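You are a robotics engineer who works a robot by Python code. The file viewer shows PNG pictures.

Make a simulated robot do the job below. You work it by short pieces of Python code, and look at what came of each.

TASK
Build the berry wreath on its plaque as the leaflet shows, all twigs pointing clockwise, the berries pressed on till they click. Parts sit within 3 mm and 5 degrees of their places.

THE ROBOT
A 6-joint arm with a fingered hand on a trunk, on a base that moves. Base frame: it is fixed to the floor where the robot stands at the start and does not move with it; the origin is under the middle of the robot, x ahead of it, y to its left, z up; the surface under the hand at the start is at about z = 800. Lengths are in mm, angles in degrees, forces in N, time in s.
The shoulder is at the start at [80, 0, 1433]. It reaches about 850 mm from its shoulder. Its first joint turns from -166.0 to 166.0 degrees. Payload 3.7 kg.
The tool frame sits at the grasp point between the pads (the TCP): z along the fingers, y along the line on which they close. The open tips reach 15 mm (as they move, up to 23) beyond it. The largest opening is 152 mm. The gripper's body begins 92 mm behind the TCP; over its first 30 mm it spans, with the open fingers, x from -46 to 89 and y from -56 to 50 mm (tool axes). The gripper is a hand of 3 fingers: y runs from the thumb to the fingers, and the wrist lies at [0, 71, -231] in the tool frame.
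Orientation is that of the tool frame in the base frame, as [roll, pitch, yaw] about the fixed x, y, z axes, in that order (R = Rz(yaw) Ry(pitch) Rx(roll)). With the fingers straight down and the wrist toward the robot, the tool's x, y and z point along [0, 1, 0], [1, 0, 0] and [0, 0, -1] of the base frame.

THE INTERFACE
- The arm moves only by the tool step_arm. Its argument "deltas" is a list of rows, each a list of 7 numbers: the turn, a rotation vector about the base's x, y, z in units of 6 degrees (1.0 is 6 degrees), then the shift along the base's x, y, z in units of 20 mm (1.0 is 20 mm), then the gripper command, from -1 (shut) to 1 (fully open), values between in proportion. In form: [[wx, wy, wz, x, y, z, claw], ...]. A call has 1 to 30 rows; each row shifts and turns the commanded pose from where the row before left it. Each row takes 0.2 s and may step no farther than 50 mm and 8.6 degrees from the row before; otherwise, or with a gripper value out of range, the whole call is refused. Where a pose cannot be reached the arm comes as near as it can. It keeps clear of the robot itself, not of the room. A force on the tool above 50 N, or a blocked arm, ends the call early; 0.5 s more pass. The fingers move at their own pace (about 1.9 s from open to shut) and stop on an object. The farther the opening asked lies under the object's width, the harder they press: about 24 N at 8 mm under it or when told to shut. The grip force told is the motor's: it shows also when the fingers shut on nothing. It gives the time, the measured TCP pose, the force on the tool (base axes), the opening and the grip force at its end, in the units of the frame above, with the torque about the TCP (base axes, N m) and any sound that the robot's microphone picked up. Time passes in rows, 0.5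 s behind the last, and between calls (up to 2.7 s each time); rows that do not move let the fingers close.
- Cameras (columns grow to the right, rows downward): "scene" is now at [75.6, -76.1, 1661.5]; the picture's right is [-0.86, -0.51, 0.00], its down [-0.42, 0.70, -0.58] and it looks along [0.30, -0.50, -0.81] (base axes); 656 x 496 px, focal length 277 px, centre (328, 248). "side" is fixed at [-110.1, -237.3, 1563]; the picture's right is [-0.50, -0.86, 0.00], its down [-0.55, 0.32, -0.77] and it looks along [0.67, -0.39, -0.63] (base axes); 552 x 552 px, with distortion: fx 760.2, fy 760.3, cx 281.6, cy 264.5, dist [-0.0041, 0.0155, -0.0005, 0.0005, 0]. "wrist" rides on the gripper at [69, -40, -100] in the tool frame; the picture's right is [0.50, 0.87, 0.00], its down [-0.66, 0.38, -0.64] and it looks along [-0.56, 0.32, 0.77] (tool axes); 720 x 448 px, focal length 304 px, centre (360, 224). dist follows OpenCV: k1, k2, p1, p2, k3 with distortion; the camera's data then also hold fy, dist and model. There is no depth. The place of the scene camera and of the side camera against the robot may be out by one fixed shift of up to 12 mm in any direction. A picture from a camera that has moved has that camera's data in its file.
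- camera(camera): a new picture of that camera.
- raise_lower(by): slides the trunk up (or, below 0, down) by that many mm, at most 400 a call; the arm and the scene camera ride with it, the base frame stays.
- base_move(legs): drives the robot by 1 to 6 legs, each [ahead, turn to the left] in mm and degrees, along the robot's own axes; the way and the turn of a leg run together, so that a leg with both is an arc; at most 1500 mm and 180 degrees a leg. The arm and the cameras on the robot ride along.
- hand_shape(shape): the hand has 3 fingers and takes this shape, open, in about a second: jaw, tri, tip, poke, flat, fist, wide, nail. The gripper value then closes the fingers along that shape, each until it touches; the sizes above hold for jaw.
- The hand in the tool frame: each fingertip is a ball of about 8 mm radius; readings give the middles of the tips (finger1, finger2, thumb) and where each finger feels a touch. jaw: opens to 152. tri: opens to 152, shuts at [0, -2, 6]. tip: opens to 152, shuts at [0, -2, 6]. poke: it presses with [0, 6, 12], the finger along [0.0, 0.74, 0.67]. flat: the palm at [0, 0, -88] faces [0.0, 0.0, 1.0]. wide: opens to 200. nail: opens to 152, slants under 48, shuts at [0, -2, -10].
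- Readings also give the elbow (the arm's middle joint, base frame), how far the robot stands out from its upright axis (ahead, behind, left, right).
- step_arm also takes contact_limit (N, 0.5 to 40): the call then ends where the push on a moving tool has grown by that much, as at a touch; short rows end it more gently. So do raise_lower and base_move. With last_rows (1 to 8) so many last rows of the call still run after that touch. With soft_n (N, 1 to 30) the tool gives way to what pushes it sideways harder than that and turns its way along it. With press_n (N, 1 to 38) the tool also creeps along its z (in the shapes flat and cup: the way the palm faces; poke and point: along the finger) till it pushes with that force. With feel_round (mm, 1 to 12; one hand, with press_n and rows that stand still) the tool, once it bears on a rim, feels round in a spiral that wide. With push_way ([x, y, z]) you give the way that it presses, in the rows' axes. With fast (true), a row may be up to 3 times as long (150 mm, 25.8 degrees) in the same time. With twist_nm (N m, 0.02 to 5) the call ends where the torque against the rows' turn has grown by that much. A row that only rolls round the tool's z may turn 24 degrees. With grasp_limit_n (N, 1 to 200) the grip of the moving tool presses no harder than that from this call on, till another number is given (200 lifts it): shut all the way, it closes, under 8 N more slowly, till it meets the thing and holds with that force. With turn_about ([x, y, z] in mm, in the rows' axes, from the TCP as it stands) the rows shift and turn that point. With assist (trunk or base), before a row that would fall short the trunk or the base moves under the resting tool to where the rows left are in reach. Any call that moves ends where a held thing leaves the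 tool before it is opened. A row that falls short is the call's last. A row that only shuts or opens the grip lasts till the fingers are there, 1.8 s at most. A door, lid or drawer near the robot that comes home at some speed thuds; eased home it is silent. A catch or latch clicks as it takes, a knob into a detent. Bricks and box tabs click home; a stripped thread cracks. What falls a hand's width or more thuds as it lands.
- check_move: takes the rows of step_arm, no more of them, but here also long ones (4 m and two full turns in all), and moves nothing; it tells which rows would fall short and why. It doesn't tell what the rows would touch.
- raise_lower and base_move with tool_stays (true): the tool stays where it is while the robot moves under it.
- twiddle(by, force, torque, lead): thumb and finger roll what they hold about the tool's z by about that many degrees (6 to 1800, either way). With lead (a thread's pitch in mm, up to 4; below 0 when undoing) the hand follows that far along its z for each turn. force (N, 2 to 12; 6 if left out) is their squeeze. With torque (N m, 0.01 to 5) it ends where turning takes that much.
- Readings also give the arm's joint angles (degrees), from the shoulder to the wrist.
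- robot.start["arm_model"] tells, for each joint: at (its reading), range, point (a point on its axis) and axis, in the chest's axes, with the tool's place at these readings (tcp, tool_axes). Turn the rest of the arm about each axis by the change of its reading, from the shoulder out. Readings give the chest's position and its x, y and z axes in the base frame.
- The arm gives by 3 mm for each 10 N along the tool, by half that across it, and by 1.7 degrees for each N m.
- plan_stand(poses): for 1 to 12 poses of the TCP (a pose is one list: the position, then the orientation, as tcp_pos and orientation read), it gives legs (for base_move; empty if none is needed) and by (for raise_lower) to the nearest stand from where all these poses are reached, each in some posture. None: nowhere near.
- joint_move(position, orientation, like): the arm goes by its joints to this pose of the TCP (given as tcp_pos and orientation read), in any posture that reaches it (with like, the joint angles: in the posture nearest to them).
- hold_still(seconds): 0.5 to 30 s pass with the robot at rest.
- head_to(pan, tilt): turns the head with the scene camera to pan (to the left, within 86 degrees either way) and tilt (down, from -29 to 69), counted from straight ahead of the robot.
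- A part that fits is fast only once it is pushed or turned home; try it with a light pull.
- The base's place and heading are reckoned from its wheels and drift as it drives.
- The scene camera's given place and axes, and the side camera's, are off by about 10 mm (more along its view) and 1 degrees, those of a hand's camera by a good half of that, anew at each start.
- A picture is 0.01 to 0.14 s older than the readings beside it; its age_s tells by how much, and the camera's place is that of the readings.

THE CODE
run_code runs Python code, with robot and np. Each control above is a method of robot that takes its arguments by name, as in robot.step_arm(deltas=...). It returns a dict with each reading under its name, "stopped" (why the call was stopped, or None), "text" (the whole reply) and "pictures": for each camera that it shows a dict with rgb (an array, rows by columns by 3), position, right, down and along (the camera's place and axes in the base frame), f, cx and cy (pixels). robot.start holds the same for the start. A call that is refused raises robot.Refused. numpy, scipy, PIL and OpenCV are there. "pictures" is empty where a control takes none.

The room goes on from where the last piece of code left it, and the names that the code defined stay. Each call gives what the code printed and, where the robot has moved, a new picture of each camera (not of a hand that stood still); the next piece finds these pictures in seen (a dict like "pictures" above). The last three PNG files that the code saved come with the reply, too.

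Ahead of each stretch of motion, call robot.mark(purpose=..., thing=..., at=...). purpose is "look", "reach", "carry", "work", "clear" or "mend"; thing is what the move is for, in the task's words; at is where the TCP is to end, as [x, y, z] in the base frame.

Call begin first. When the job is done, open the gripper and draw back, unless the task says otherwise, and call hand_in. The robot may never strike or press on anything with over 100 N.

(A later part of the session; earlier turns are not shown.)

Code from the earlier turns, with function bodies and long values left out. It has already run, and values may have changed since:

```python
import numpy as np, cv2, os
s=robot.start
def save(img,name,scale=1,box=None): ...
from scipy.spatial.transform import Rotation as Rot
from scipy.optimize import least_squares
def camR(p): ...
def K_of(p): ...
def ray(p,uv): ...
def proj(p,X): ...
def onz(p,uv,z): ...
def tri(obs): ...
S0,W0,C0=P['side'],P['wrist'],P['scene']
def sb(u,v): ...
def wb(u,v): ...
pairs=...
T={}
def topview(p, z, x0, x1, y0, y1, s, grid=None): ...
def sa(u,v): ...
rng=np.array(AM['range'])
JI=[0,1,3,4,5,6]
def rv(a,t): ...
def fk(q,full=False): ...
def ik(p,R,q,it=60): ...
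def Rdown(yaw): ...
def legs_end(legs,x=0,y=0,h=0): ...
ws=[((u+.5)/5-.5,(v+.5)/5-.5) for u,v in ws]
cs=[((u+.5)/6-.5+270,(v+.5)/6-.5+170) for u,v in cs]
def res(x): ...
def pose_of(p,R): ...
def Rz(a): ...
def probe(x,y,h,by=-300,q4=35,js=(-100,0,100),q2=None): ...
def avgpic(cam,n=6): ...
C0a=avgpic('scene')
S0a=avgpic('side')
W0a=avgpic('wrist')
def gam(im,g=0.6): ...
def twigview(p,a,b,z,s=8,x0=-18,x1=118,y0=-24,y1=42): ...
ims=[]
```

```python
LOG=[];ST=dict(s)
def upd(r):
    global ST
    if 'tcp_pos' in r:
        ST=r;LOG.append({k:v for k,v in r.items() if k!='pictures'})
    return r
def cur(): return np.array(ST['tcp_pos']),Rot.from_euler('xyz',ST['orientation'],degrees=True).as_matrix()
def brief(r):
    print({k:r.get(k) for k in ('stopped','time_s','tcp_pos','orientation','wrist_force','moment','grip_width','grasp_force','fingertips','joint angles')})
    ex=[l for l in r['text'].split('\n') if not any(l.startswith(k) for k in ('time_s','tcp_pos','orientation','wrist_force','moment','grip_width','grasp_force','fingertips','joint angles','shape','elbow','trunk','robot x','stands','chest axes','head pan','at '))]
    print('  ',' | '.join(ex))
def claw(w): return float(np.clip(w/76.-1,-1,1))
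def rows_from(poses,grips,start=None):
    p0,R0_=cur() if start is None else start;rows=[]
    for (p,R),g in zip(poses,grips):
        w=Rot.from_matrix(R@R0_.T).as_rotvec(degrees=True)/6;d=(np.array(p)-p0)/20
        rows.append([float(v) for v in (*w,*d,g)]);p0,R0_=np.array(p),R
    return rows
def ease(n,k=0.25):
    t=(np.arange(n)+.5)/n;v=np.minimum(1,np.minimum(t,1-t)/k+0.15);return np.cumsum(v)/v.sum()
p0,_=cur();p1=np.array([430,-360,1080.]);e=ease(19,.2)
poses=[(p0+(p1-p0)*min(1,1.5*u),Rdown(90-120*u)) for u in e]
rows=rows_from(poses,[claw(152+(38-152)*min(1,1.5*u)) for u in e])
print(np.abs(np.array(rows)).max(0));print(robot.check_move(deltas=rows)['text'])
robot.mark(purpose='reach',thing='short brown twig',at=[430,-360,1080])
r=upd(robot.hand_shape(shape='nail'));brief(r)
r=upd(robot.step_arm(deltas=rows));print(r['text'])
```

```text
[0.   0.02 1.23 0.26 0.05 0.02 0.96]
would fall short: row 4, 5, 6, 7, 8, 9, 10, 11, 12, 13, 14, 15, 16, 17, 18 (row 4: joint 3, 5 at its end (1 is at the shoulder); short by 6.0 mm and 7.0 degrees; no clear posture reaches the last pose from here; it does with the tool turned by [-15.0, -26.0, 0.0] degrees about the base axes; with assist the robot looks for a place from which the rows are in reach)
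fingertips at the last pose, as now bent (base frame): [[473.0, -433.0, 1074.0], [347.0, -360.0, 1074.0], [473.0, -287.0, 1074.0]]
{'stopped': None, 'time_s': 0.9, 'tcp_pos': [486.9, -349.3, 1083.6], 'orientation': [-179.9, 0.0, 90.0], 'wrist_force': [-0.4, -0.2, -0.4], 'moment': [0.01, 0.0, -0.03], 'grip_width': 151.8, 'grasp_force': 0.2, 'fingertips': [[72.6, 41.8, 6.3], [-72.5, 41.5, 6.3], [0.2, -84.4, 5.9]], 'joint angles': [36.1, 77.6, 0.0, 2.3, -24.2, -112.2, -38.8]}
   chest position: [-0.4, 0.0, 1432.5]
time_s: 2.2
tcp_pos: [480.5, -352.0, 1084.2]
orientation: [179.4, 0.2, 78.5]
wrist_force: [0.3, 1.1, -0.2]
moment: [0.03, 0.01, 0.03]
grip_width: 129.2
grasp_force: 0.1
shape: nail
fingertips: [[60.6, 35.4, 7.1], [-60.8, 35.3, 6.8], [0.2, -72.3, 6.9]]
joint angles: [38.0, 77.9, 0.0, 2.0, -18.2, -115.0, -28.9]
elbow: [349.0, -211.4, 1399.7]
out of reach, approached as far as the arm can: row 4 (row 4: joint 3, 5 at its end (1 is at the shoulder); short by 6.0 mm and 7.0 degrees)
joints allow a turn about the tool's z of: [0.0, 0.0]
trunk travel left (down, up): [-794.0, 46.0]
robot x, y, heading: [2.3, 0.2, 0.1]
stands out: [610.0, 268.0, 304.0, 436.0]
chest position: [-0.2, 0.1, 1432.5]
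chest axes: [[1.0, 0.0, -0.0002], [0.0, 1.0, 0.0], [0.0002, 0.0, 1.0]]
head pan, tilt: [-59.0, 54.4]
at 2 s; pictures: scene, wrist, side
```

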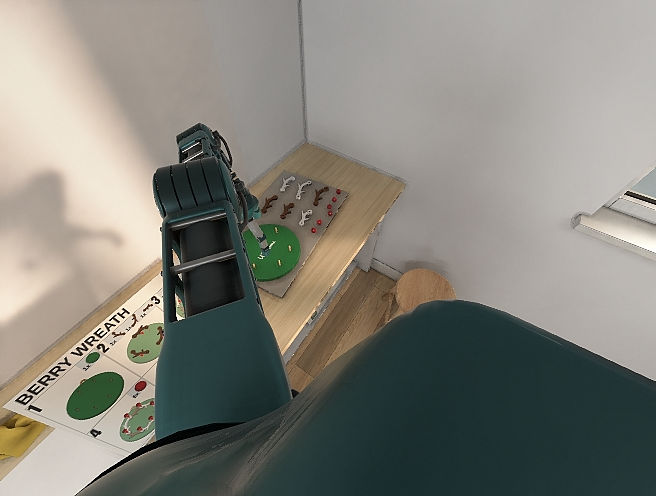

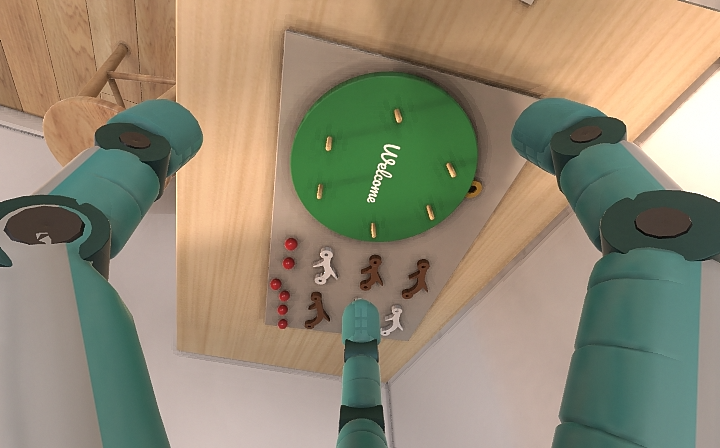

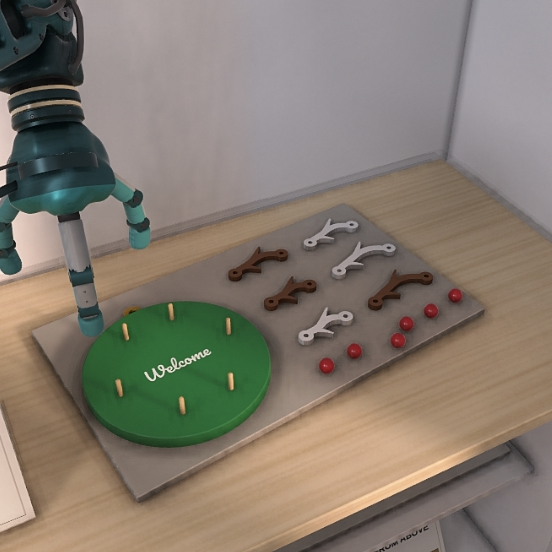

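```python
VIEWS=[dict(pic=W0a,p=np.array(s['tcp_pos']),R=Rot.from_euler('xyz',s['orientation'],degrees=True).as_matrix(),st=s,ep=0)]
EP=0
def keep(n=4):
    w=avgpic('wrist',n);p,R=cur();VIEWS.append(dict(pic=w,p=p,R=R,st={k:v for k,v in ST.items() if k!='pictures'},ep=EP));return w
W1=keep()
print('foot1',onz(W1,(123,48),0))
def chest():
    return np.array(ST['chest position']),np.array(ST['chest axes']).T
def ikw(p,R,q,ch=None):
    c,A=chest() if ch is None else ch
    return ik(A.T@(np.array(p)-c),A.T@R,q)
def fkw(q):
    c,A=chest();p,R=fk(q);return A@p+c,A@R
print(fkw(np.array(ST['joint angles'])),cur())
qa=np.array(ST['joint angles'])
for pos,yaw in (([430,-360,1080],-30),([430,-350,1080],-20)):
    q,e=ikw(pos,Rdown(yaw),[45,50,0,50,40,-60,90]);print(q,e)
    for u in np.linspace(0,1,6):
        p,R=fkw(qa+(q-qa)*u);print('  ',p,Rot.from_matrix(R).as_euler('xyz',degrees=True))
```

```text
foot1 [-233.5  -734.19    0.  ]
(array([ 480.  , -351.21, 1083.47]), array([[ 0.2 ,  0.98,  0.01],
       [ 0.98, -0.2 , -0.  ],
       [-0.  ,  0.01, -1.  ]])) (array([ 480.5, -352. , 1084.2]), array([[ 0.2 ,  0.98,  0.01],
       [ 0.98, -0.2 , -0.01],
       [-0.  ,  0.01, -1.  ]]))
[  53.45   47.76    0.     68.38   45.74 -115.     90.68] 62.27091961892978
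   [ 480.   -351.21 1083.47] [179.33   0.09  78.44]
   [ 502.8  -387.99 1071.8 ] [168.18   3.07  53.6 ]
   [ 506.53 -413.89 1068.86] [161.77  -0.45  28.71]
   [ 496.7  -422.54 1069.99] [162.48  -6.18   5.1 ]
   [ 479.87 -411.43 1074.57] [169.73  -9.47 -17.  ]
   [ 459.91 -381.33 1084.85] [-179.49   -7.3   -36.18]
[  52.5    48.69    0.     67.24   45.25 -115.     83.33] 99.18908134904527
   [ 480.   -351.21 1083.47] [179.33   0.09  78.44]
   [ 505.24 -384.94 1072.63] [168.3    2.47  55.09]
   [ 513.1  -409.41 1070.66] [161.75  -1.33  31.81]
   [ 507.76 -418.89 1073.2 ] [161.92  -7.54   9.73]
   [ 494.51 -410.69 1079.13] [168.55 -11.98 -11.1 ]
   [ 476.69 -384.84 1089.81] [179.21 -11.67 -29.67]
at 2 s; pictures: none, as the robot has not moved
```

```python
pz,Rt0,axz,ptz=fk(np.zeros(7),True)
SH=np.array([79.9,0.2,0.1]);Wz=ptz[4];WT=Rt0.T@(Wz-pz);print(WT)
e1=ptz[2]-ptz[1];e2=ptz[4]-ptz[2];L1=np.hypot(e1[0],e1[2]);L2=np.hypot(e2[0],e2[2]);a1=np.arctan2(e1[0],-e1[2]);a2=np.arctan2(e2[0],-e2[2])
def Ry(a): 
    a=np.radians(a);return np.array([[np.cos(a),0,np.sin(a)],[0,1,0],[-np.sin(a),0,np.cos(a)]])
def Rz(a):
    a=np.radians(a);return np.array([[np.cos(a),-np.sin(a),0],[np.sin(a),np.cos(a),0],[0,0,1]])
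def aik(p,R,stand,flip=False):
    # stand=(x,y,heading,chest z); returns q, wrist distance, elbow (world)
    A=Rz(stand[2]);c=np.array([stand[0],stand[1],stand[3]])
    Rl=A.T@R;W=A.T@(np.array(p)+R@WT-c)-SH
    d=np.linalg.norm(W);q1=-np.degrees(np.arctan2(W[1],W[0]))
    if d>L1+L2: return None,d,None
    th=np.arctan2(np.hypot(W[0],W[1]),-W[2])
    b=np.arccos(np.clip((d*d-L1*L1-L2*L2)/(2*L1*L2),-1,1));g=np.arctan2(L2*np.sin(b),L1+L2*np.cos(b))
    q2=np.degrees(th-g-a1);q4=np.degrees(b+a1-a2)
    M=(Rz(-q1)@Ry(-q2-q4)).T@Rl@Rt0.T
    be=np.degrees(np.arccos(np.clip(M[2,2],-1,1)));al=np.degrees(np.arctan2(M[1,2],M[0,2]));ga=np.degrees(np.arctan2(M[2,1],-M[2,0]))
    if flip: al,be,ga=(al+360)%360-180,-be,(ga+360)%360-180
    q=np.array([q1,q2,0,q4,-al,-be,-ga])
    el=c+A@(SH+Rz(-q1)@Ry(-q2)@e1)
    return q,d,el
def margin(q):
    if q is None: return -99
    return min(np.min((q-rng[:,0])[JI]),np.min((rng[:,1]-q)[JI]))
print(aik([430,-360,1080],Rdown(-85),(0,0,0,1432.5)))
q,_,_=aik([430,-360,1080],Rdown(-85),(0,0,0,1432.5));print(fkw(q))
TW={k:(T[k+'_a'],T[k+'_b']) for k in ('bS','bM','bL','wS','wM','wL')}
DEST={'bS':'AB','bM':'EF','bL':'CD','wM':'BC','wS':'DE','wL':'FA'}
def ang(v): return np.degrees(np.arctan2(v[1],v[0]))
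def zrange(p,R,st,m=4):
    ok=[]
    for z in range(1000,1480,10):
        good=True
        for dz in (0,40):
            q,d,el=aik(np.array(p)+[0,0,dz],R,(*st,z))
            if margin(q)<m or d>603 or el[2]<930: good=False
        if good: ok.append(z)
    return (ok[0],ok[-1]) if ok else None
def mid(a,b,z,off=9):
    u=(b-a)[:2];u/=np.linalg.norm(u);return np.r_[(a+b)[:2]/2+off*np.array([-u[1],u[0]]),z]
for st in ((150,-280,-46),(116,-214,-46)):
    print(st)
    for k,(a,b) in TW.items():
        pa,pb=T['p'+DEST[k][0]],T['p'+DEST[k][1]]
        for o in (0,180):
            print(k,o,'pick',zrange(mid(a,b,822),Rdown(ang(b-a)+o),st),'place',round(ang(pb-pa)+o),zrange(mid(pa,pb,838),Rdown(ang(pb-pa)+o),st))
```

```text
[  -0.06   70.7  -230.63]
(array([  52.64,   36.61,    0.  ,   90.79,   33.59, -101.05,  136.87]), np.float64(476.72554423911), array([ 220.54, -183.95, 1179.5 ]))
(array([ 429.87, -359.99, 1080.01]), array([[ 0.09, -1.  ,  0.  ],
       [-1.  , -0.09, -0.  ],
       [ 0.  , -0.  , -1.  ]]))
(150, -280, -46)
bS 0 pick (1170, 1410) place -85 (1240, 1470)
bS 180 pick None place 95 None
bM 0 pick (1090, 1320) place 41 None
bM 180 pick None place 221 (1280, 1470)
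bL 0 pick (1060, 1290) place 155 (1360, 1470)
bL 180 pick None place 335 (1410, 1470)
wS 0 pick (1220, 1470) place 95 None
wS 180 pick None place 275 (1280, 1470)
wM 0 pick None place -138 (1240, 1470)
wM 180 pick None place 42 None
wL 0 pick (1000, 1160) place -25 (1320, 1470)
wL 180 pick None place 155 (1430, 1470)
(116, -214, -46)
bS 0 pick (1070, 1290) place -85 (1200, 1470)
bS 180 pick None place 95 None
bM 0 pick None place 41 None
bM 180 pick None place 221 (1270, 1470)
bL 0 pick None place 155 (1300, 1470)
bL 180 pick None place 335 (1380, 1460)
wS 0 pick (1150, 1380) place 95 None
wS 180 pick None place 275 (1270, 1470)
wM 0 pick None place -138 (1200, 1470)
wM 180 pick None place 42 None
wL 0 pick None place -25 (1320, 1470)
wL 180 pick None place 155 (1380, 1470)
at 2 s; pictures: none, as the robot has not moved
```

```python
st0=(2.3,0.2,0.1,1432.5);st0b=(2.3,0.2,-62,1432.5)
for pos in ([470,-350,1080],[470,-350,1040],[450,-340,1020],[460,-345,1000],[440,-335,980]):
    for yaw in (-25,-40,-55):
        q,d,el=aik(pos,Rdown(yaw),st0);q2,d2,_=aik(pos,Rdown(yaw),st0b)
        print(pos,yaw,q,round(d),round(margin(q),1),'after turn',round(d2),round(margin(q2),1))
```

```text
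[470, -350, 1080] -25 [  49.3    52.03    0.     58.81   43.32 -121.24   85.67] 561 -6.2 after turn 541 -4.2
[470, -350, 1080] -40 [  49.87   48.28    0.     66.75   44.37 -115.01   99.81] 544 -0.0 after turn 524 2.4
[470, -350, 1080] -55 [  49.95   44.81    0.     74.01   42.5  -108.57  112.99] 526 6.4 after turn 506 8.8
[470, -350, 1040] -25 [  49.3    50.36    0.     53.51   40.76 -116.07   80.36] 571 -1.1 after turn 552 0.7
[470, -350, 1040] -40 [  49.87   46.19    0.     62.13   42.45 -110.13   94.82] 554 4.9 after turn 534 7.3
[470, -350, 1040] -55 [  49.95   42.4     0.     69.79   41.22 -103.64  108.39] 537 11.4 after turn 517 13.9
[450, -340, 1020] -25 [  50.24   44.82    0.     60.51   41.14 -117.76   80.66] 558 -2.8 after turn 538 -0.4
[450, -340, 1020] -40 [  50.86   41.09    0.     67.95   42.69 -111.29   94.59] 541 3.7 after turn 520 6.6
[450, -340, 1020] -55 [  50.98   37.55    0.     74.83   41.46 -104.41  107.78] 524 10.6 after turn 503 13.6
[460, -345, 1000] -25 [  49.76   46.96    0.     51.82   39.22 -112.45   76.39] 574 2.5 after turn 555 4.2
[460, -345, 1000] -40 [  50.36   42.63    0.     60.51   41.32 -106.59   90.81] 558 8.4 after turn 538 10.9
[460, -345, 1000] -55 [ 50.46  38.7    0.    68.19  40.59 -99.93 104.48] 540 15.1 after turn 521 17.9
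[440, -335, 980] -25 [  50.73   41.65    0.     58.09   39.32 -113.8    76.24] 563 1.2 after turn 543 3.5
[440, -335, 980] -40 [  51.39   37.75    0.     65.62   41.37 -107.42   90.18] 546 7.6 after turn 526 10.6
[440, -335, 980] -55 [  51.53   34.05    0.     72.55   40.72 -100.39  103.49] 530 14.6 after turn 509 17.9
at 2 s; pictures: none, as the robot has not moved
```

```python
q,d,el=aik([470,-350,1040],Rdown(-40),st0)
robot.mark(purpose='reach',thing='short brown twig',at=[470,-350,1040])
r=upd(robot.joint_move(position=[470,-350,1040],orientation=[180,0,-40],like=[float(v) for v in q]));print(r['text'])
W2=keep();S2=avgpic('side',3)
save(W2['rgb'],'a.png',2)
```

```text
time_s: 5.1
tcp_pos: [470.1, -351.0, 1039.3]
orientation: [-179.8, 0.2, -39.9]
wrist_force: [0.5, 0.8, -0.2]
moment: [-0.02, -0.01, -0.01]
grip_width: 123.0
grasp_force: 0.1
shape: nail
fingertips: [[61.0, 35.1, 5.5], [-60.8, 35.2, 6.2], [-1.1, -71.2, 5.9]]
joint angles: [49.6, 46.5, 0.0, 61.3, 42.5, -109.9, 94.7]
elbow: [257.0, -208.3, 1221.1]
trunk travel left (down, up): [-794.0, 46.0]
robot x, y, heading: [2.3, 0.2, 0.1]
stands out: [579.0, 268.0, 304.0, 467.0]
chest position: [-0.5, 0.0, 1432.1]
chest axes: [[1.0, 0.0, 0.0], [0.0, 1.0, 0.0001], [0.0, -0.0001, 1.0]]
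head pan, tilt: [-59.0, 54.4]
at 5 s; pictures: scene, wrist, side, a.png
```

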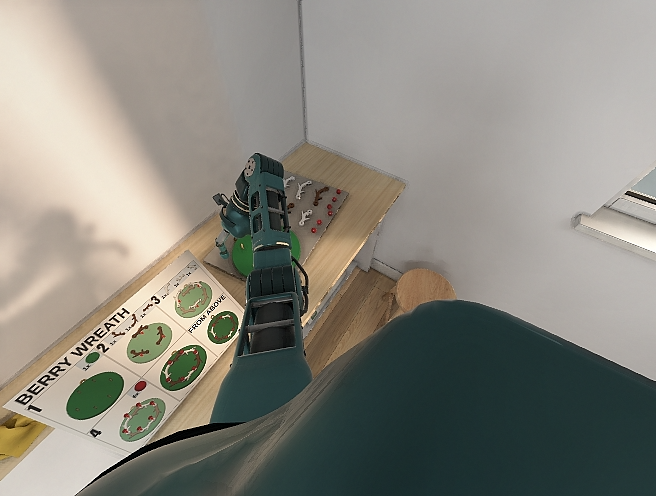

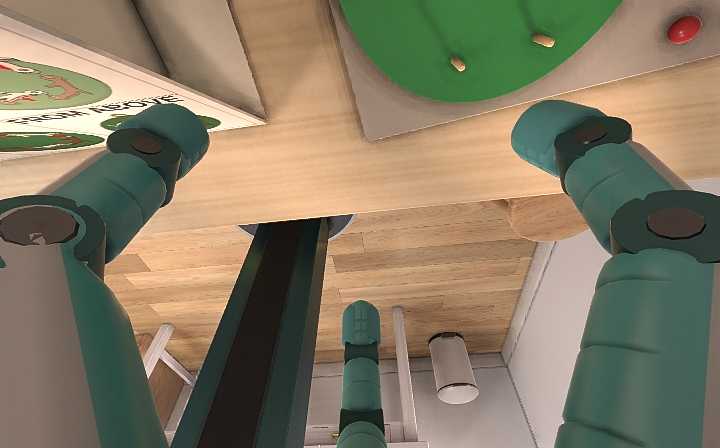

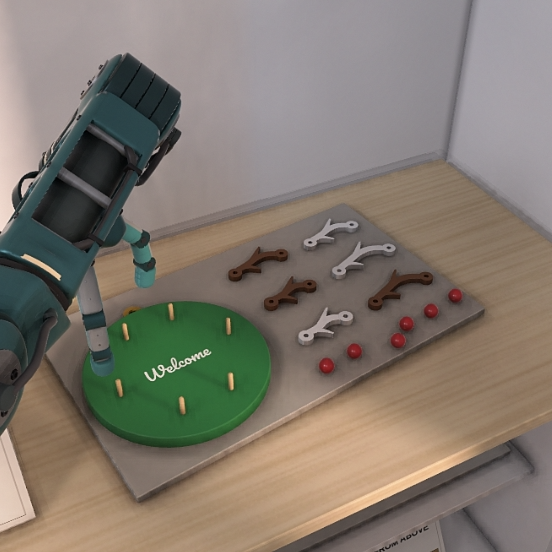

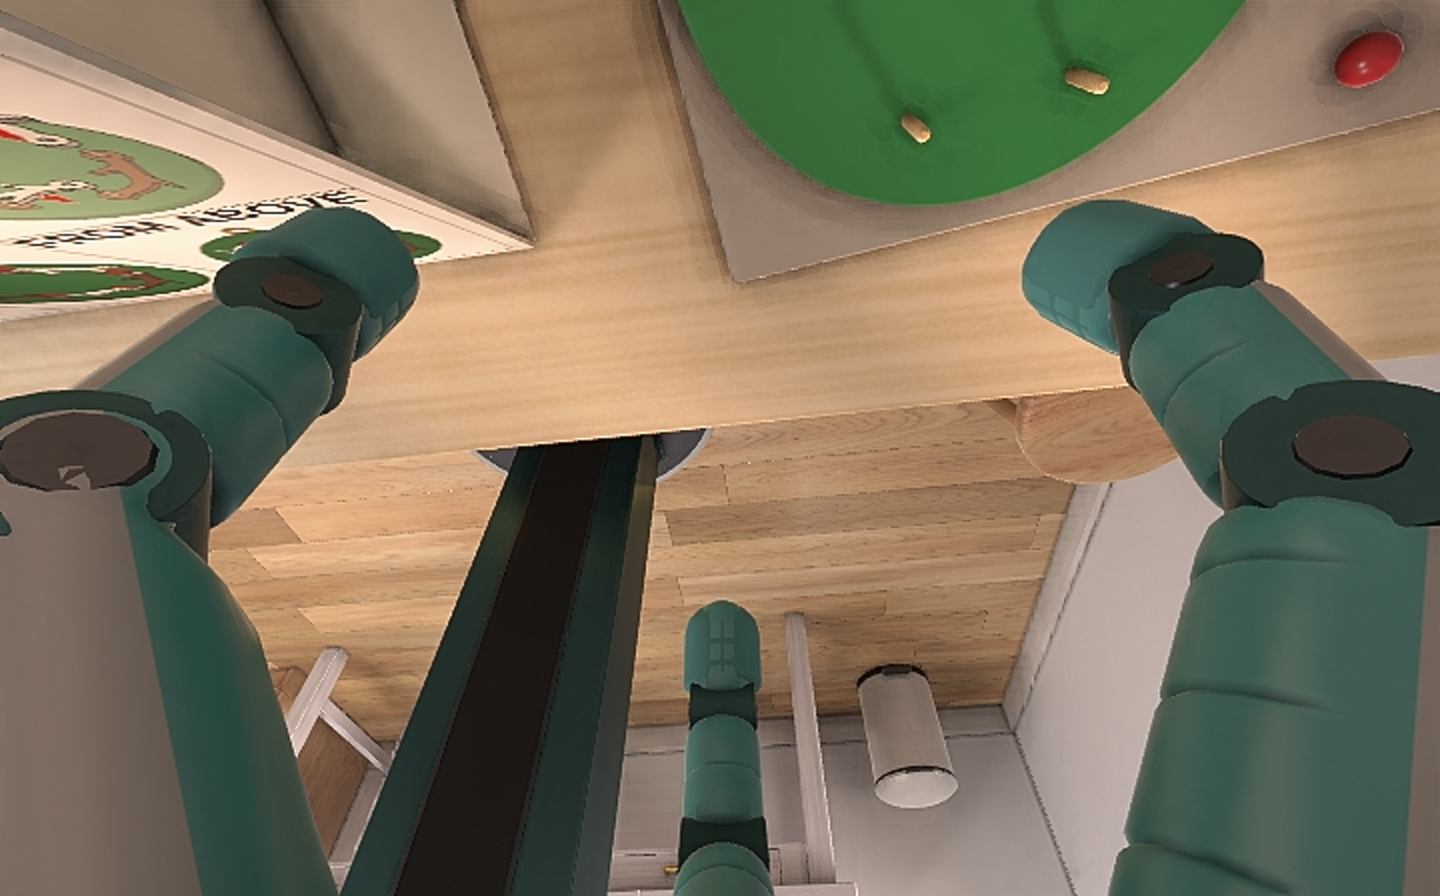

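```python
C2=avgpic('scene',6)
src=np.float32([[3,407],[188,250],[243,306],[118,464]])
save(C2['rgb'],'b.png',5,(80,240,270,460))
H=cv2.getPerspectiveTransform(np.float32([[3,407],[188,250],[244,308],[125,463]]),np.float32([[20,20],[1380,20],[1380,960],[20,960]]))
save(cv2.warpPerspective(C2['rgb'],H,(1400,980),flags=cv2.INTER_CUBIC),'a.png')
for z in (100,200,250,300):
    print(z,[np.round(np.linalg.norm(onz(W2,(u/2,v/2),z)[:2]-[2,0])) for u,v in ((473,452),(505,475),(660,481),(700,455),(711,428))],onz(W2,(711/2,428/2),z),onz(W2,(473/2,452/2),z))
# column edges (vertical lines)
for uv in ((519,448),(340,890),(546,446),(608,440),(645,437),(657,470),(610,890)):
    v=ray(W2,(uv[0]/2,uv[1]/2));o=W2['position'];print(uv,[ (o+v*(x-o[0])/v[0]).round() for x in (-100,0,50)])
print('leaflet corner',onz(W2,(535/2,245/2),805),tri([(W0,(450+1080/4,425/4)),(C2,(205,268))]))
print('top corner',[onz(C2,(188,250),z) for z in (950,1000,1050,1100)])
print('edge',onz(W2,(240,224),805),onz(W2,(550,194),805))
```

```text
100 [np.float64(410.0), np.float64(429.0), np.float64(394.0), np.float64(365.0), np.float64(325.0)] [-252.69 -201.95  100.  ] [-229.88  338.64  100.  ]
200 [np.float64(313.0), np.float64(325.0), np.float64(312.0), np.float64(304.0), np.float64(281.0)] [-175.43 -217.65  200.  ] [-154.82  270.85  200.  ]
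250 [np.float64(265.0), np.float64(274.0), np.float64(274.0), np.float64(278.0), np.float64(265.0)] [-136.8 -225.5  250. ] [-117.29  236.96  250.  ]
300 [np.float64(219.0), np.float64(222.0), np.float64(239.0), np.float64(257.0), np.float64(254.0)] [ -98.17 -233.35  300.  ] [-79.75 203.07 300.  ]
(519, 448) [array([-100.,  128.,  280.]), array([  0.,  52., 412.]), array([ 50.,  14., 478.])]
(340, 890) [array([-100.,  132.,  961.]), array([  0.,  55., 988.]), array([  50.,   17., 1002.])]
(546, 446) [array([-100.,   75.,  285.]), array([  0.,   7., 416.]), array([ 50., -27., 482.])]
(608, 440) [array([-100.,  -44.,  292.]), array([  0., -94., 422.]), array([  50., -118.,  488.])]
(645, 437) [array([-100., -113.,  298.]), array([   0., -152.,  427.]), array([  50., -171.,  492.])]
(657, 470) [array([-100., -143.,  391.]), array([   0., -177.,  506.]), array([  50., -194.,  564.])]
(610, 890) [array([-100., -148.,  972.]), array([   0., -181.,  997.]), array([  50., -198., 1010.])]
leaflet corner [ 436.86 -239.08  805.  ] (array([ 549.5 , -242.66, 1070.95]), [array([-20.9, -70. ]), array([-2.8, -8.5])])
top corner [array([ 711.27, -279.46,  950.  ]), array([ 666.56, -265.16, 1000.  ]), array([ 621.85, -250.86, 1050.  ]), array([ 577.14, -236.55, 1100.  ])]
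edge [ 302.02 -145.83  805.  ] [ 281.71 -571.79  805.  ]
at 5 s; pictures: b.png, a.png
```

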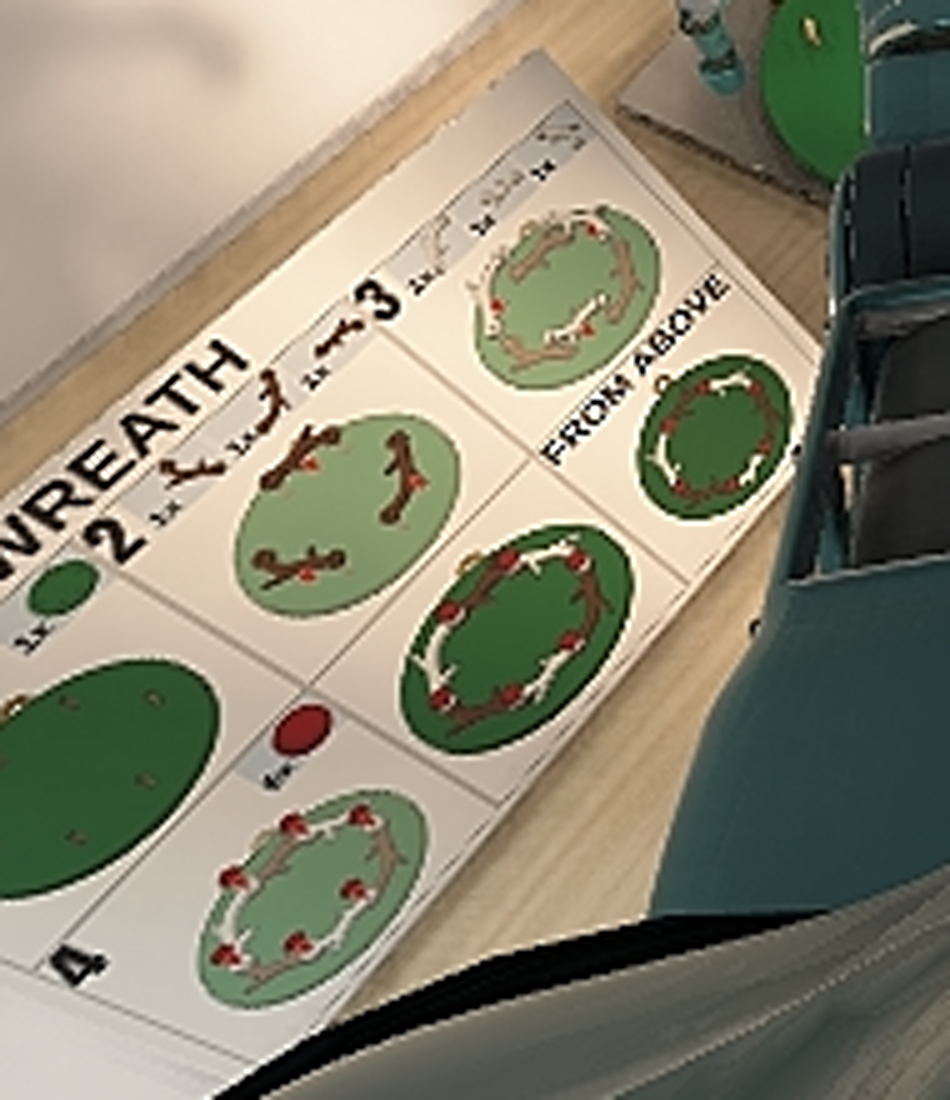

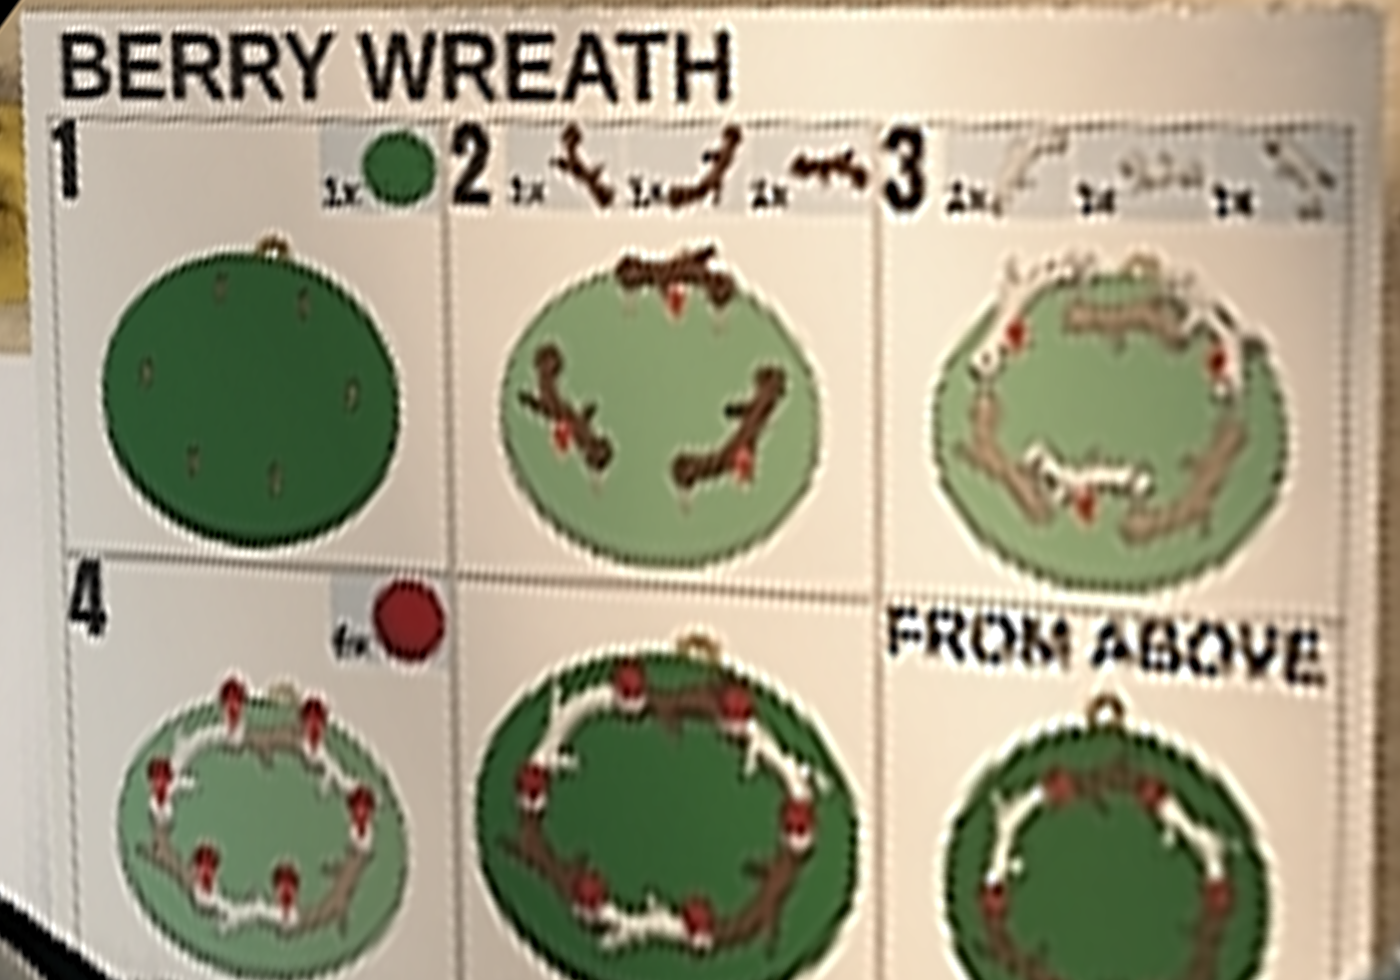

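```python
for v in VIEWS:
    pc=v['pic'];print(v['R'].T@(pc['position']-v['p']),(camR(pc)@v['R']).round(4).ravel())
    q=np.array(v['st']['joint angles']);p,R=fk(q);c=np.array(v['st']['chest position']);A=np.array(v['st']['chest axes']).T
    print('   fk-read',A@p+c-v['p'],Rot.from_matrix(A@R@v['R'].T).as_rotvec(degrees=True))
save(W1['rgb'],'a.png',6,(30,20,200,180))
save(W2['rgb'],'b.png',6,(470,180,620,260))
save(W1['rgb'],'c.png',4,(255,20,555,350))
```

```text
[ 67.8  -37.67 -97.83] [ 0.5   0.87 -0.   -0.66  0.38 -0.65 -0.56  0.32  0.76]
   fk-read [ 0.3   0.45 -0.95] [-0.02 -0.03  0.02]
[ 67.99 -39.81 -98.96] [ 0.5   0.87 -0.   -0.66  0.38 -0.64 -0.56  0.32  0.77]
   fk-read [-0.5   0.79 -0.73] [ 0.09 -0.09 -0.06]
[ 69.25 -40.42 -98.7 ] [ 0.5   0.87 -0.   -0.66  0.38 -0.64 -0.56  0.32  0.77]
   fk-read [-1.02  1.73 -0.35] [-0.    0.05  0.02]
at 5 s; pictures: a.png, b.png, c.png
```

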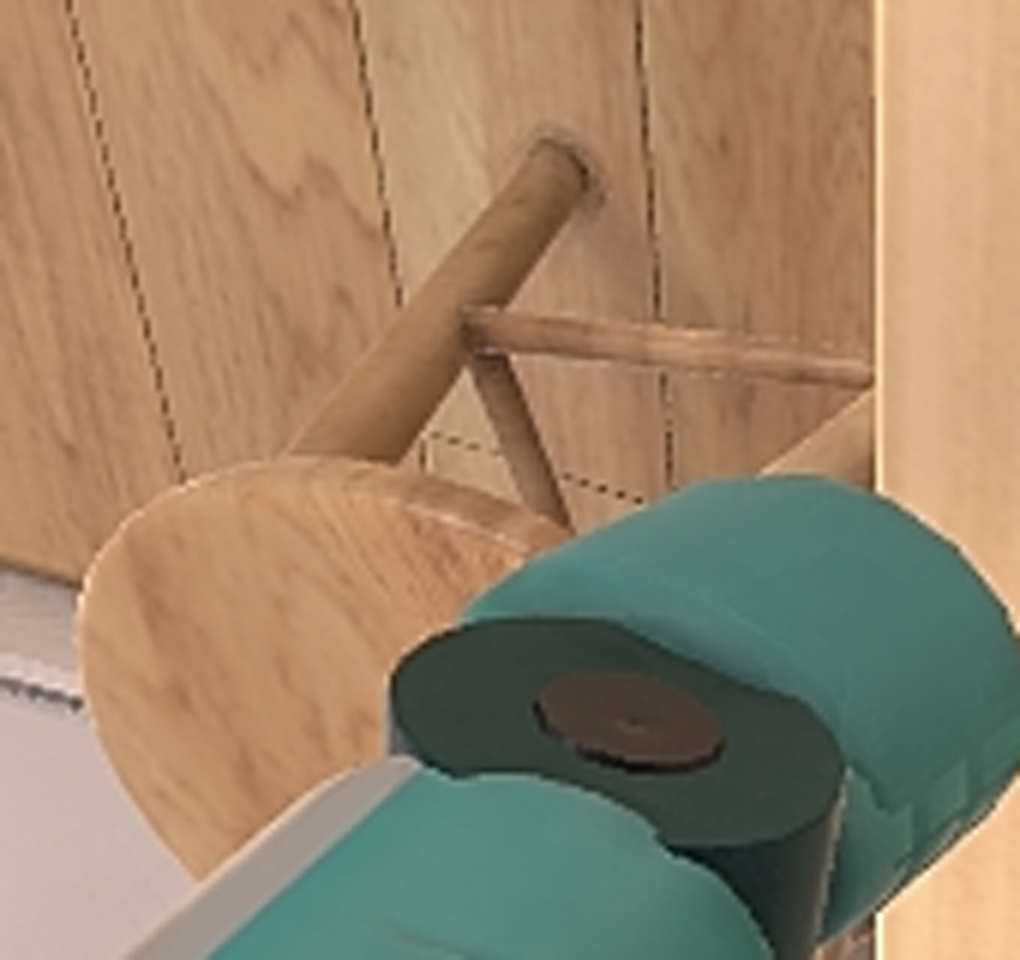

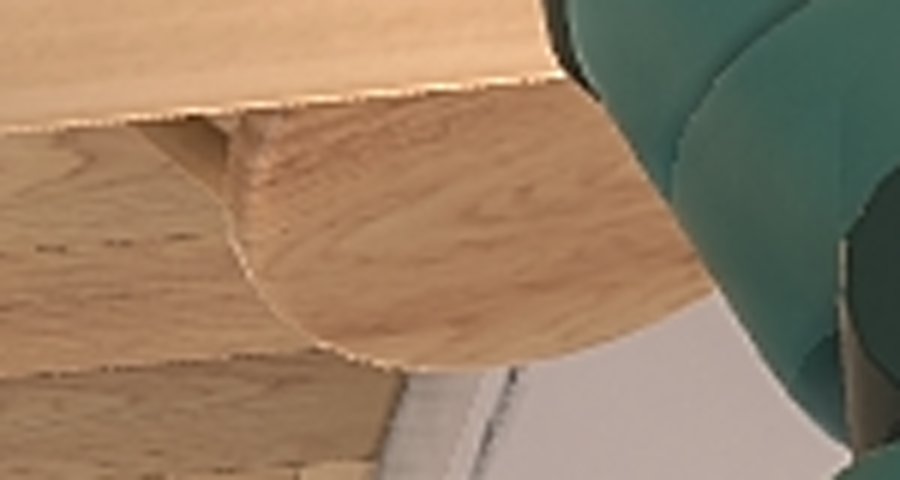

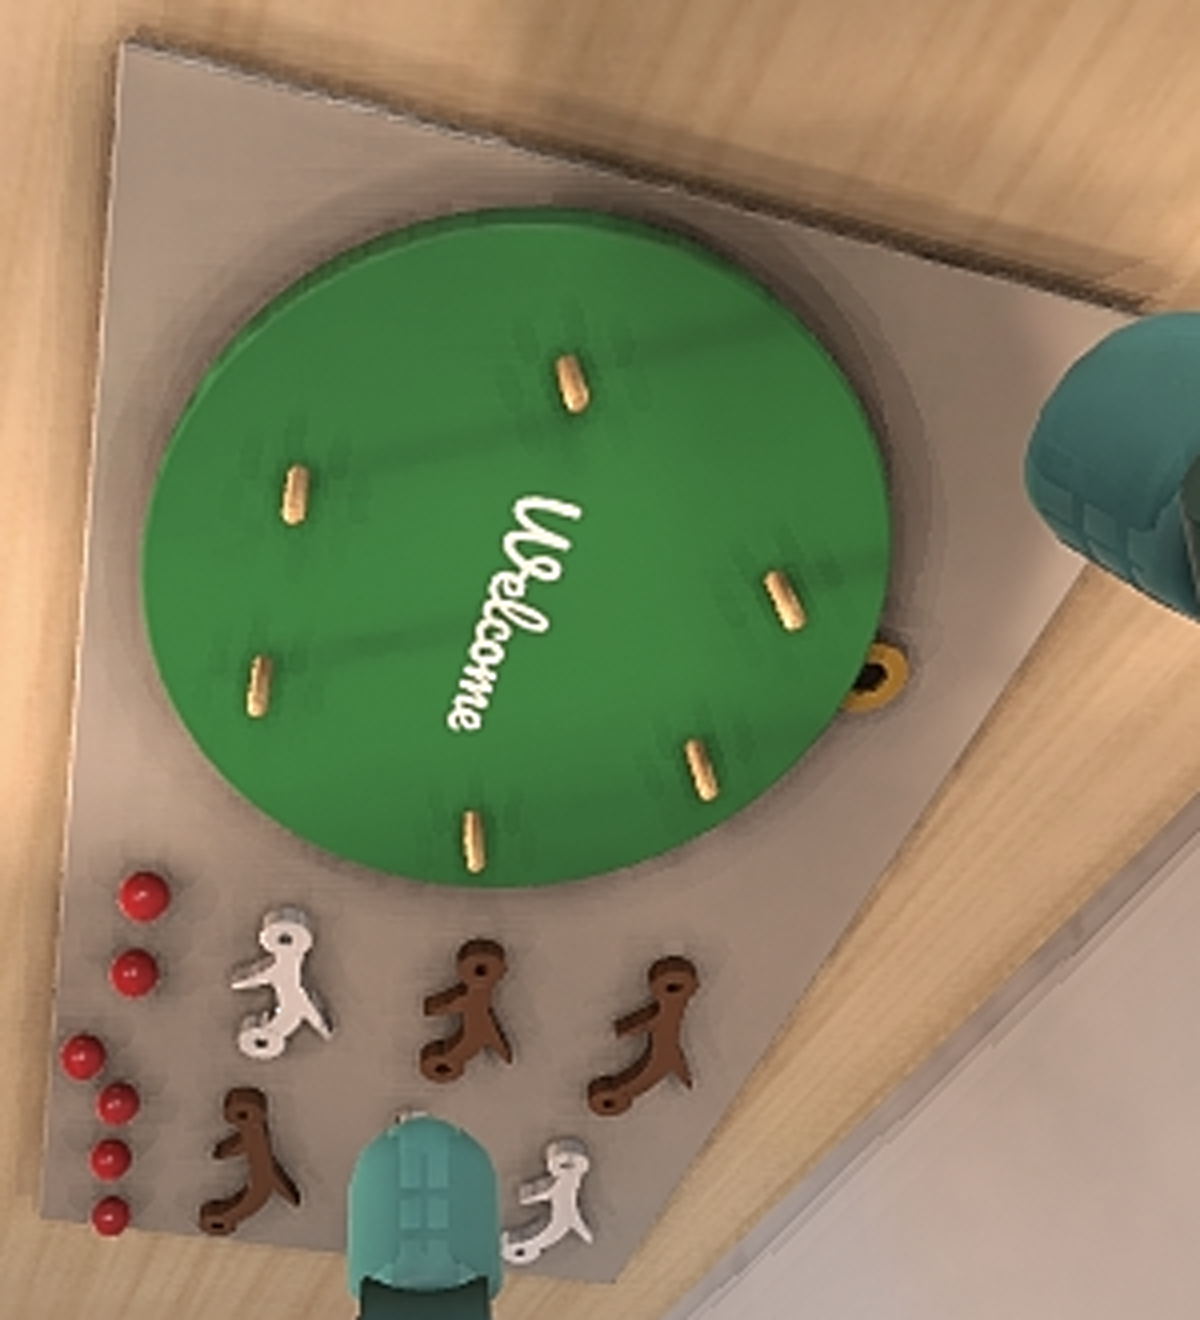

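```python
def cr(u,v,sc,x0,y0): return ((u+.5)/sc-.5+x0,(v+.5)/sc-.5+y0)
w1=lambda u,v:cr(u,v,6,30,20); w0=lambda u,v:cr(u,v,5,0,0); w2=lambda u,v:cr(u,v,6,470,180); c0=lambda u,v:cr(u,v,8,270,240)
seat=[(W0,uv) for uv in ws[8:]+ws[:3]]+[(C0,uv) for uv in cs]+[(W1,w1(*a)) for a in ((185,485),(100,555),(78,630),(110,750),(190,875),(400,500),(520,548))]+[(W2,w2(*a)) for a in ((240,260),(320,345),(450,370),(600,345),(710,297),(250,150))]
def linedist(p,uv,A,B):
    a,b=proj(p,[A,B]);d=(b-a)/np.linalg.norm(b-a);w=np.array(uv)-a;return w[0]*d[1]-w[1]*d[0]
def stool(x):
    cx,cy,zs,rs,th,rf,rt,zr=x[:8]
    U=[np.array([np.cos(th+k*np.pi/2),np.sin(th+k*np.pi/2),0]) for k in range(4)];c=np.array([cx,cy,0])
    F=[c+rf*u for u in U];Tp=[c+rt*u+[0,0,zs] for u in U];J=[f+(t-f)*zr/zs for f,t in zip(F,Tp)];return F,Tp,J
def res(x):
    F,Tp,J=stool(x);sh=np.r_[x[8:10],0]
    def PP(p):
        if p is C0: q=dict(p);q['position']=p['position']+sh;return q
        return p
    r=[(np.linalg.norm(onz(PP(p),uv,x[2])[:2]-x[:2])-x[3])/4 for p,uv in seat]
    r+=list(proj(W1,F[1])[0]-w1(560,175))+list(proj(PP(C0),F[3])[0]-c0(920,460))
    for p,uv,A,B in ((W1,w1(350,455),F[1],Tp[1]),(W0,w0(240,160),F[1],Tp[1]),(W0,w0(420,15),F[1],Tp[1]),(W0,w0(560,350),F[0],Tp[0]),(W0,w0(760,255),F[0],Tp[0]),(W1,w1(855,445),F[0],Tp[0]),
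        (W1,w1(490,328),J[1],J[0]),(W1,w1(860,372),J[1],J[0]),(W0,w0(385,80),J[1],J[0]),(W0,w0(760,200),J[1],J[0]),(W1,w1(490,365),J[1],J[2]),(W1,w1(550,510),J[1],J[2]),(W0,w0(420,255),J[1],J[2]),
        (PP(C0),c0(972,445),J[3],J[0]),(PP(C0),c0(938,630),J[3],J[0]),(PP(C0),c0(1030,580),F[0],Tp[0])):
        r.append(linedist(p,uv,A,B))
    return r+list(x[8:10]/12)
r=least_squares(res,[-20,-810,500,135,np.radians(57),220,100,200,0,0]);print(r.x,np.degrees(r.x[4]),np.round(r.fun,1));print(stool(r.x)[0])
```

```text
[ -47.27 -847.71  448.13  144.57    1.    211.96   99.49  171.62  -28.77  -14.33] 57.280275399044775 [ 0.3  0.5  0.2  0.1 -0.8  0.2  1.  -1.3 -1.3 -1.5 -0.4  0.5 -0.9 -0.8 -0.8 -0.7  0.5  0.2  0.3  0.1  1.2 -0.8 -1.2  2.7  1.4  0.1 -0.6 -1.   2.6  2.6 -0.3
  1.   0.5 -2.2  0.1  0.   0.8  1.1 -1.1 -1.  -1.8 -1.5 -1.3  0.7  1.   2.8 -2.3 -1.5  1.1 -2.4 -1.2]
[array([  67.3 , -669.38,    0.  ]), array([-225.6 , -733.14,    0.  ]), array([ -161.84, -1026.03,     0.  ]), array([ 131.05, -962.28,    0.  ])]
at 5 s; pictures: none, as the robot has not moved
```

```python
from scipy.ndimage import distance_transform_edt, map_coordinates
OUT={'S':(68.9,[(0,6),(6.3,8.3),(19,9.1),(26.3,10.7),(39,18),(49,25),(58.4,30.3),(59.6,28.4),(46.6,16),(53.4,14.6),(62.7,9.4),(68,0),(57.7,-0.9),(47.7,3.9),(37.7,3),(27.7,-1.3),(35.6,-16.6),(32.7,-18.3),(27.7,-10.6),(17.7,-3),(10.6,-3),(0,-5)]),
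'M':(84.6,[(0,6),(7.7,8.7),(20.6,11.6),(33.4,15.1),(46.3,21.6),(64.9,34),(65.7,31.6),(53.9,18),(59.9,18),(69,15.1),(79,9.1),(84,0),(74,-2.3),(63.4,4.9),(56.3,6.6),(42,5.1),(29,1.1),(38,-13.1),(36,-14.9),(29,-7.4),(20.6,-1),(10.6,-3.1),(0,-5)]),
'L':(99.0,[(0,6),(6.3,9.7),(24.9,15.7),(43.4,20.9),(56.3,29.7),(71.3,39),(72.3,37),(60.3,23.7),(70.6,22.6),(82,18.3),(94,10.4),(99,0),(89.4,0.9),(74.9,9.4),(60.6,11.9),(46.3,9.7),(30.6,5),(40.3,-8.1),(38.9,-10.3),(30.6,-3.1),(20.6,2.1),(10.3,-0.3),(0,-5)])}
SC=8;OX,OY=60,70
def mask_of(k):
    L,poly=OUT[k];m=np.zeros((150*SC,220*SC),np.uint8);f=lambda p:((np.array(p)+[OX,OY])*SC).round().astype(np.int32)
    cv2.fillPoly(m,[f(poly)],1)
    for c in ((0,0),(L,0)): cv2.circle(m,tuple(int(v) for v in f(c)),int(10.7*SC),1,-1)
    return m
MK={k:mask_of(k) for k in OUT};DT={k:distance_transform_edt(1-m)/SC for k,m in MK.items()}
COM={k:np.array(np.nonzero(m)[::-1]).mean(1)/SC-[OX,OY] for k,m in MK.items()};print(COM)
def dist(k,P): 
    P=np.asarray(P);return map_coordinates(DT[k],[(P[...,1]+OY)*SC,(P[...,0]+OX)*SC],order=1,mode='nearest')
RB=8.;RS=np.arange(32,8,-0.25)
def touch(k,c,th,rb=RB):
    # c: (N,2) ; th: direction of first finger (deg). returns radii (N,3), normals angle (N,3)
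    out=[];nr=[]
    for j in range(3):
        a=np.radians(th+120*j);u=np.array([np.cos(a),np.sin(a)])
        P=c[:,None,:]+RS[None,:,None]*u;D=dist(k,P)<=rb
        i=np.where(D.any(1),D.argmax(1),len(RS)-1);r=RS[i];Q=c+r[:,None]*u
        g=np.stack([dist(k,Q+[.5,0])-dist(k,Q-[.5,0]),dist(k,Q+[0,.5])-dist(k,Q-[0,.5])],1)
        out.append(r);nr.append((np.degrees(np.arctan2(g[:,1],g[:,0]))-(th+120*j)+180)%360-180)
    return np.array(out).T,np.array(nr).T
def settle(k,x):
    # frictionless settle: least common radius
    x=np.array(x,float);best=touch(k,x[None,:2],x[2])[0].max()
    G=np.array([(i,j) for i in (-.5,-.25,0,.25,.5) for j in (-.5,-.25,0,.25,.5)])
    for _ in range(60):
        c=[(touch(k,x[:2]+G,x[2]+d)[0],d) for d in (-1,0,1)]
        sc=[(r.max(1)+.01*r.mean(1),d) for r,d in c];m=min(sc,key=lambda t:t[0].min());i=m[0].argmin()
        if m[0][i]>=best*1.01-1e-3 and _>0: break
        best=m[0][i]/1.01;x+=[*G[i],m[1]]
    return x,best
CAND={}
for k in OUT:
    L=OUT[k][0];G=np.array([(x,y) for x in np.arange(L/2-20,L/2+20,1.) for y in np.arange(-4,28,1.)]);res_=[]
    for th in range(0,120,5):
        r,n=touch(k,G,th);ok=(np.ptp(r,axis=1)<=1.0)&(r.max(1)<28)&(r.min(1)>10)&(np.abs(n).max(1)<50)
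        for i in np.nonzero(ok)[0]: res_.append((np.abs(n[i]).max(),*G[i],th,r[i].mean(),*n[i]))
    res_.sort();sel=[]
    for a in res_:
        if all(np.hypot(a[1]-b[1],a[2]-b[2])>4 or abs((a[3]-b[3]+60)%120-60)>12 for b in sel): sel.append(a)
    CAND[k]=sel;print(k);print(np.array(sel[:12]))
def drawgrasp(k,g,r,ropen=None):
    im=np.dstack([MK[k]*120+60]*3).astype(np.uint8);f=lambda p:tuple(int(v) for v in ((np.array(p)+[OX,OY])*SC).round())
    for c in ((0,0),(OUT[k][0],0)): cv2.circle(im,f(c),3*SC,(255,220,120),-1)
    for j in range(3):
        a=np.radians(g[2]+120*j);u=np.array([np.cos(a),np.sin(a)]);cv2.circle(im,f(np.array(g[:2])+r*u),int(RB*SC),(0,255,255),3)
        if ropen: cv2.circle(im,f(np.array(g[:2])+ropen*u),int(RB*SC),(0,160,0),2)
    cv2.circle(im,f(COM[k]),6,(255,0,0),-1)
    im=cv2.resize(im[(OY-32)*SC:(OY+48)*SC,(OX-15)*SC:(OX+115)*SC][::-1],None,fx=.35,fy=.35,interpolation=cv2.INTER_AREA).copy()
    cv2.putText(im,'%s %.0f %.0f %.0f r%.1f'%(k,*g[:3],r),(4,14),0,.45,(255,255,255),1);return im
rowsI=[]
for k in OUT:
    ims=[drawgrasp(k,a[1:4],a[4]) for a in CAND[k][:8]]
    while len(ims)<8: ims.append(ims[0]*0)
    rowsI+= [np.hstack(ims[:4]),np.hstack(ims[4:])]
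save(np.vstack(rowsI),'a.png')
```

```text
{'S': array([35.28,  3.71]), 'M': array([42.8 ,  5.64]), 'L': array([49.72,  8.58])}
S
[]
M
[[ 28.44  53.3   16.    25.    17.92  -3.46 -28.44  11.15]
 [ 43.77  57.3   18.    40.    21.67 -40.18 -43.47 -43.77]
 [ 49.03  58.3   16.    10.    19.33  49.03  -6.23  26.52]]
L
[[ 41.25  64.5   24.    45.    22.42 -27.7  -41.25 -24.27]
 [ 48.07  61.5   22.    20.    18.25  48.07 -16.1   18.13]]
Traceback (most recent call last):
  File "code19", line 59, in <module>
    while len(ims)<8: ims.append(ims[0]*0)
                                 ~~~^^^
IndexError: list index out of range
at 5 s; pictures: none, as the robot has not moved
```

```python
from scipy.linalg import null_space
rs_=np.random.default_rng(0);SPH=rs_.normal(size=(3000,3));SPH/=np.linalg.norm(SPH,axis=1)[:,None]
def fric(c,th,r,n):
    A=np.radians(th+120*np.arange(3));U=np.c_[np.cos(A),np.sin(A)];N=np.c_[np.cos(A+np.radians(n)),np.sin(A+np.radians(n))]
    Pc=r[:,None]*U-RB*N
    G=np.zeros((3,6))
    for i in range(3): G[:2,2*i:2*i+2]=np.eye(2);G[2,2*i:2*i+2]=[-Pc[i,1],Pc[i,0]]
    F=(SPH@null_space(G).T).reshape(-1,3,2);m=np.linalg.norm(F,axis=2);cs_=-(F*N).sum(2)/m
    a=np.degrees(np.arccos(np.clip(cs_,-1,1))).max(1)+100*(m.min(1)<0.25*m.max(1))
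    return a.min(),Pc+c
def equalize(k,c,th):
    c=np.array(c,float)
    A=np.radians(th+120*np.arange(3));U=np.c_[np.cos(A),np.sin(A)]
    for _ in range(25):
        r,n=touch(k,c[None],th);r=r[0];n=n[0]
        if np.ptp(r)<=0.5: break
        i=r.argmax();a=A[i]+np.radians(n[i]);c+=0.25*np.array([np.cos(a),np.sin(a)])*min(2,np.ptp(r))*0.7
    return c,r,n
CAND={}
for k in OUT:
    L=OUT[k][0];G=np.array([(x,y) for x in np.arange(L/2-22,L/2+22,1.) for y in np.arange(-6,28,.5)]);res_=[]
    for th in range(0,120,5):
        r,n=touch(k,G,th);ok=(np.ptp(r,axis=1)<=1.5)&(r.max(1)<30)&(r.min(1)>10)
        for i in np.nonzero(ok)[0]:
            a,Pc=fric(G[i],th,r[i],n[i])
            if a<30: res_.append((a+0.5*np.linalg.norm(Pc.mean(0)-COM[k]),*G[i],th,r[i].mean(),a,*n[i]))
    res_.sort();sel=[]
    for a in res_:
        if all(np.hypot(a[1]-b[1],a[2]-b[2])>5 or abs((a[3]-b[3]+60)%120-60)>12 for b in sel): sel.append(a)
    CAND[k]=sel;print(k);print(np.array(sel[:8]))
rowsI=[]
for k in OUT:
    ims=[drawgrasp(k,a[1:4],a[4],a[4]+7) for a in CAND[k][:8]]
    while len(ims)<8: ims.append(drawgrasp(k,(0,0,0),0)*0)
    rowsI+= [np.hstack(ims[:4]),np.hstack(ims[4:])]
save(np.vstack(rowsI),'a.png')
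```

```text
S
[[ 37.06  53.45  13.5   15.    19.42  26.3   67.32  -9.38 -11.59]]
M
[[  9.18  30.3    3.   105.    18.92   3.05  -0.49  57.59 -68.65]
 [ 11.6   53.3   15.5   25.    18.17   5.06  45.75 -28.45  11.38]
 [ 15.71  38.3   17.    55.    21.25  10.94  68.64 -72.51 -18.36]
 [ 18.54  24.3    0.5  110.    19.42   8.24  -7.51  79.55 -64.66]
 [ 35.34  20.3   -6.    90.    25.67  22.83  15.    55.23 -15.56]]
L
[[ 15.33  42.5   21.5   55.    20.42   9.47  65.92 -66.5  -16.97]
 [ 20.87  59.5   21.    25.    18.08  13.56  37.68 -21.27  12.93]
 [ 24.09  34.5    7.5  105.    19.08  17.06   0.68  18.43 -65.47]]
at 5 s; pictures: a.png
```

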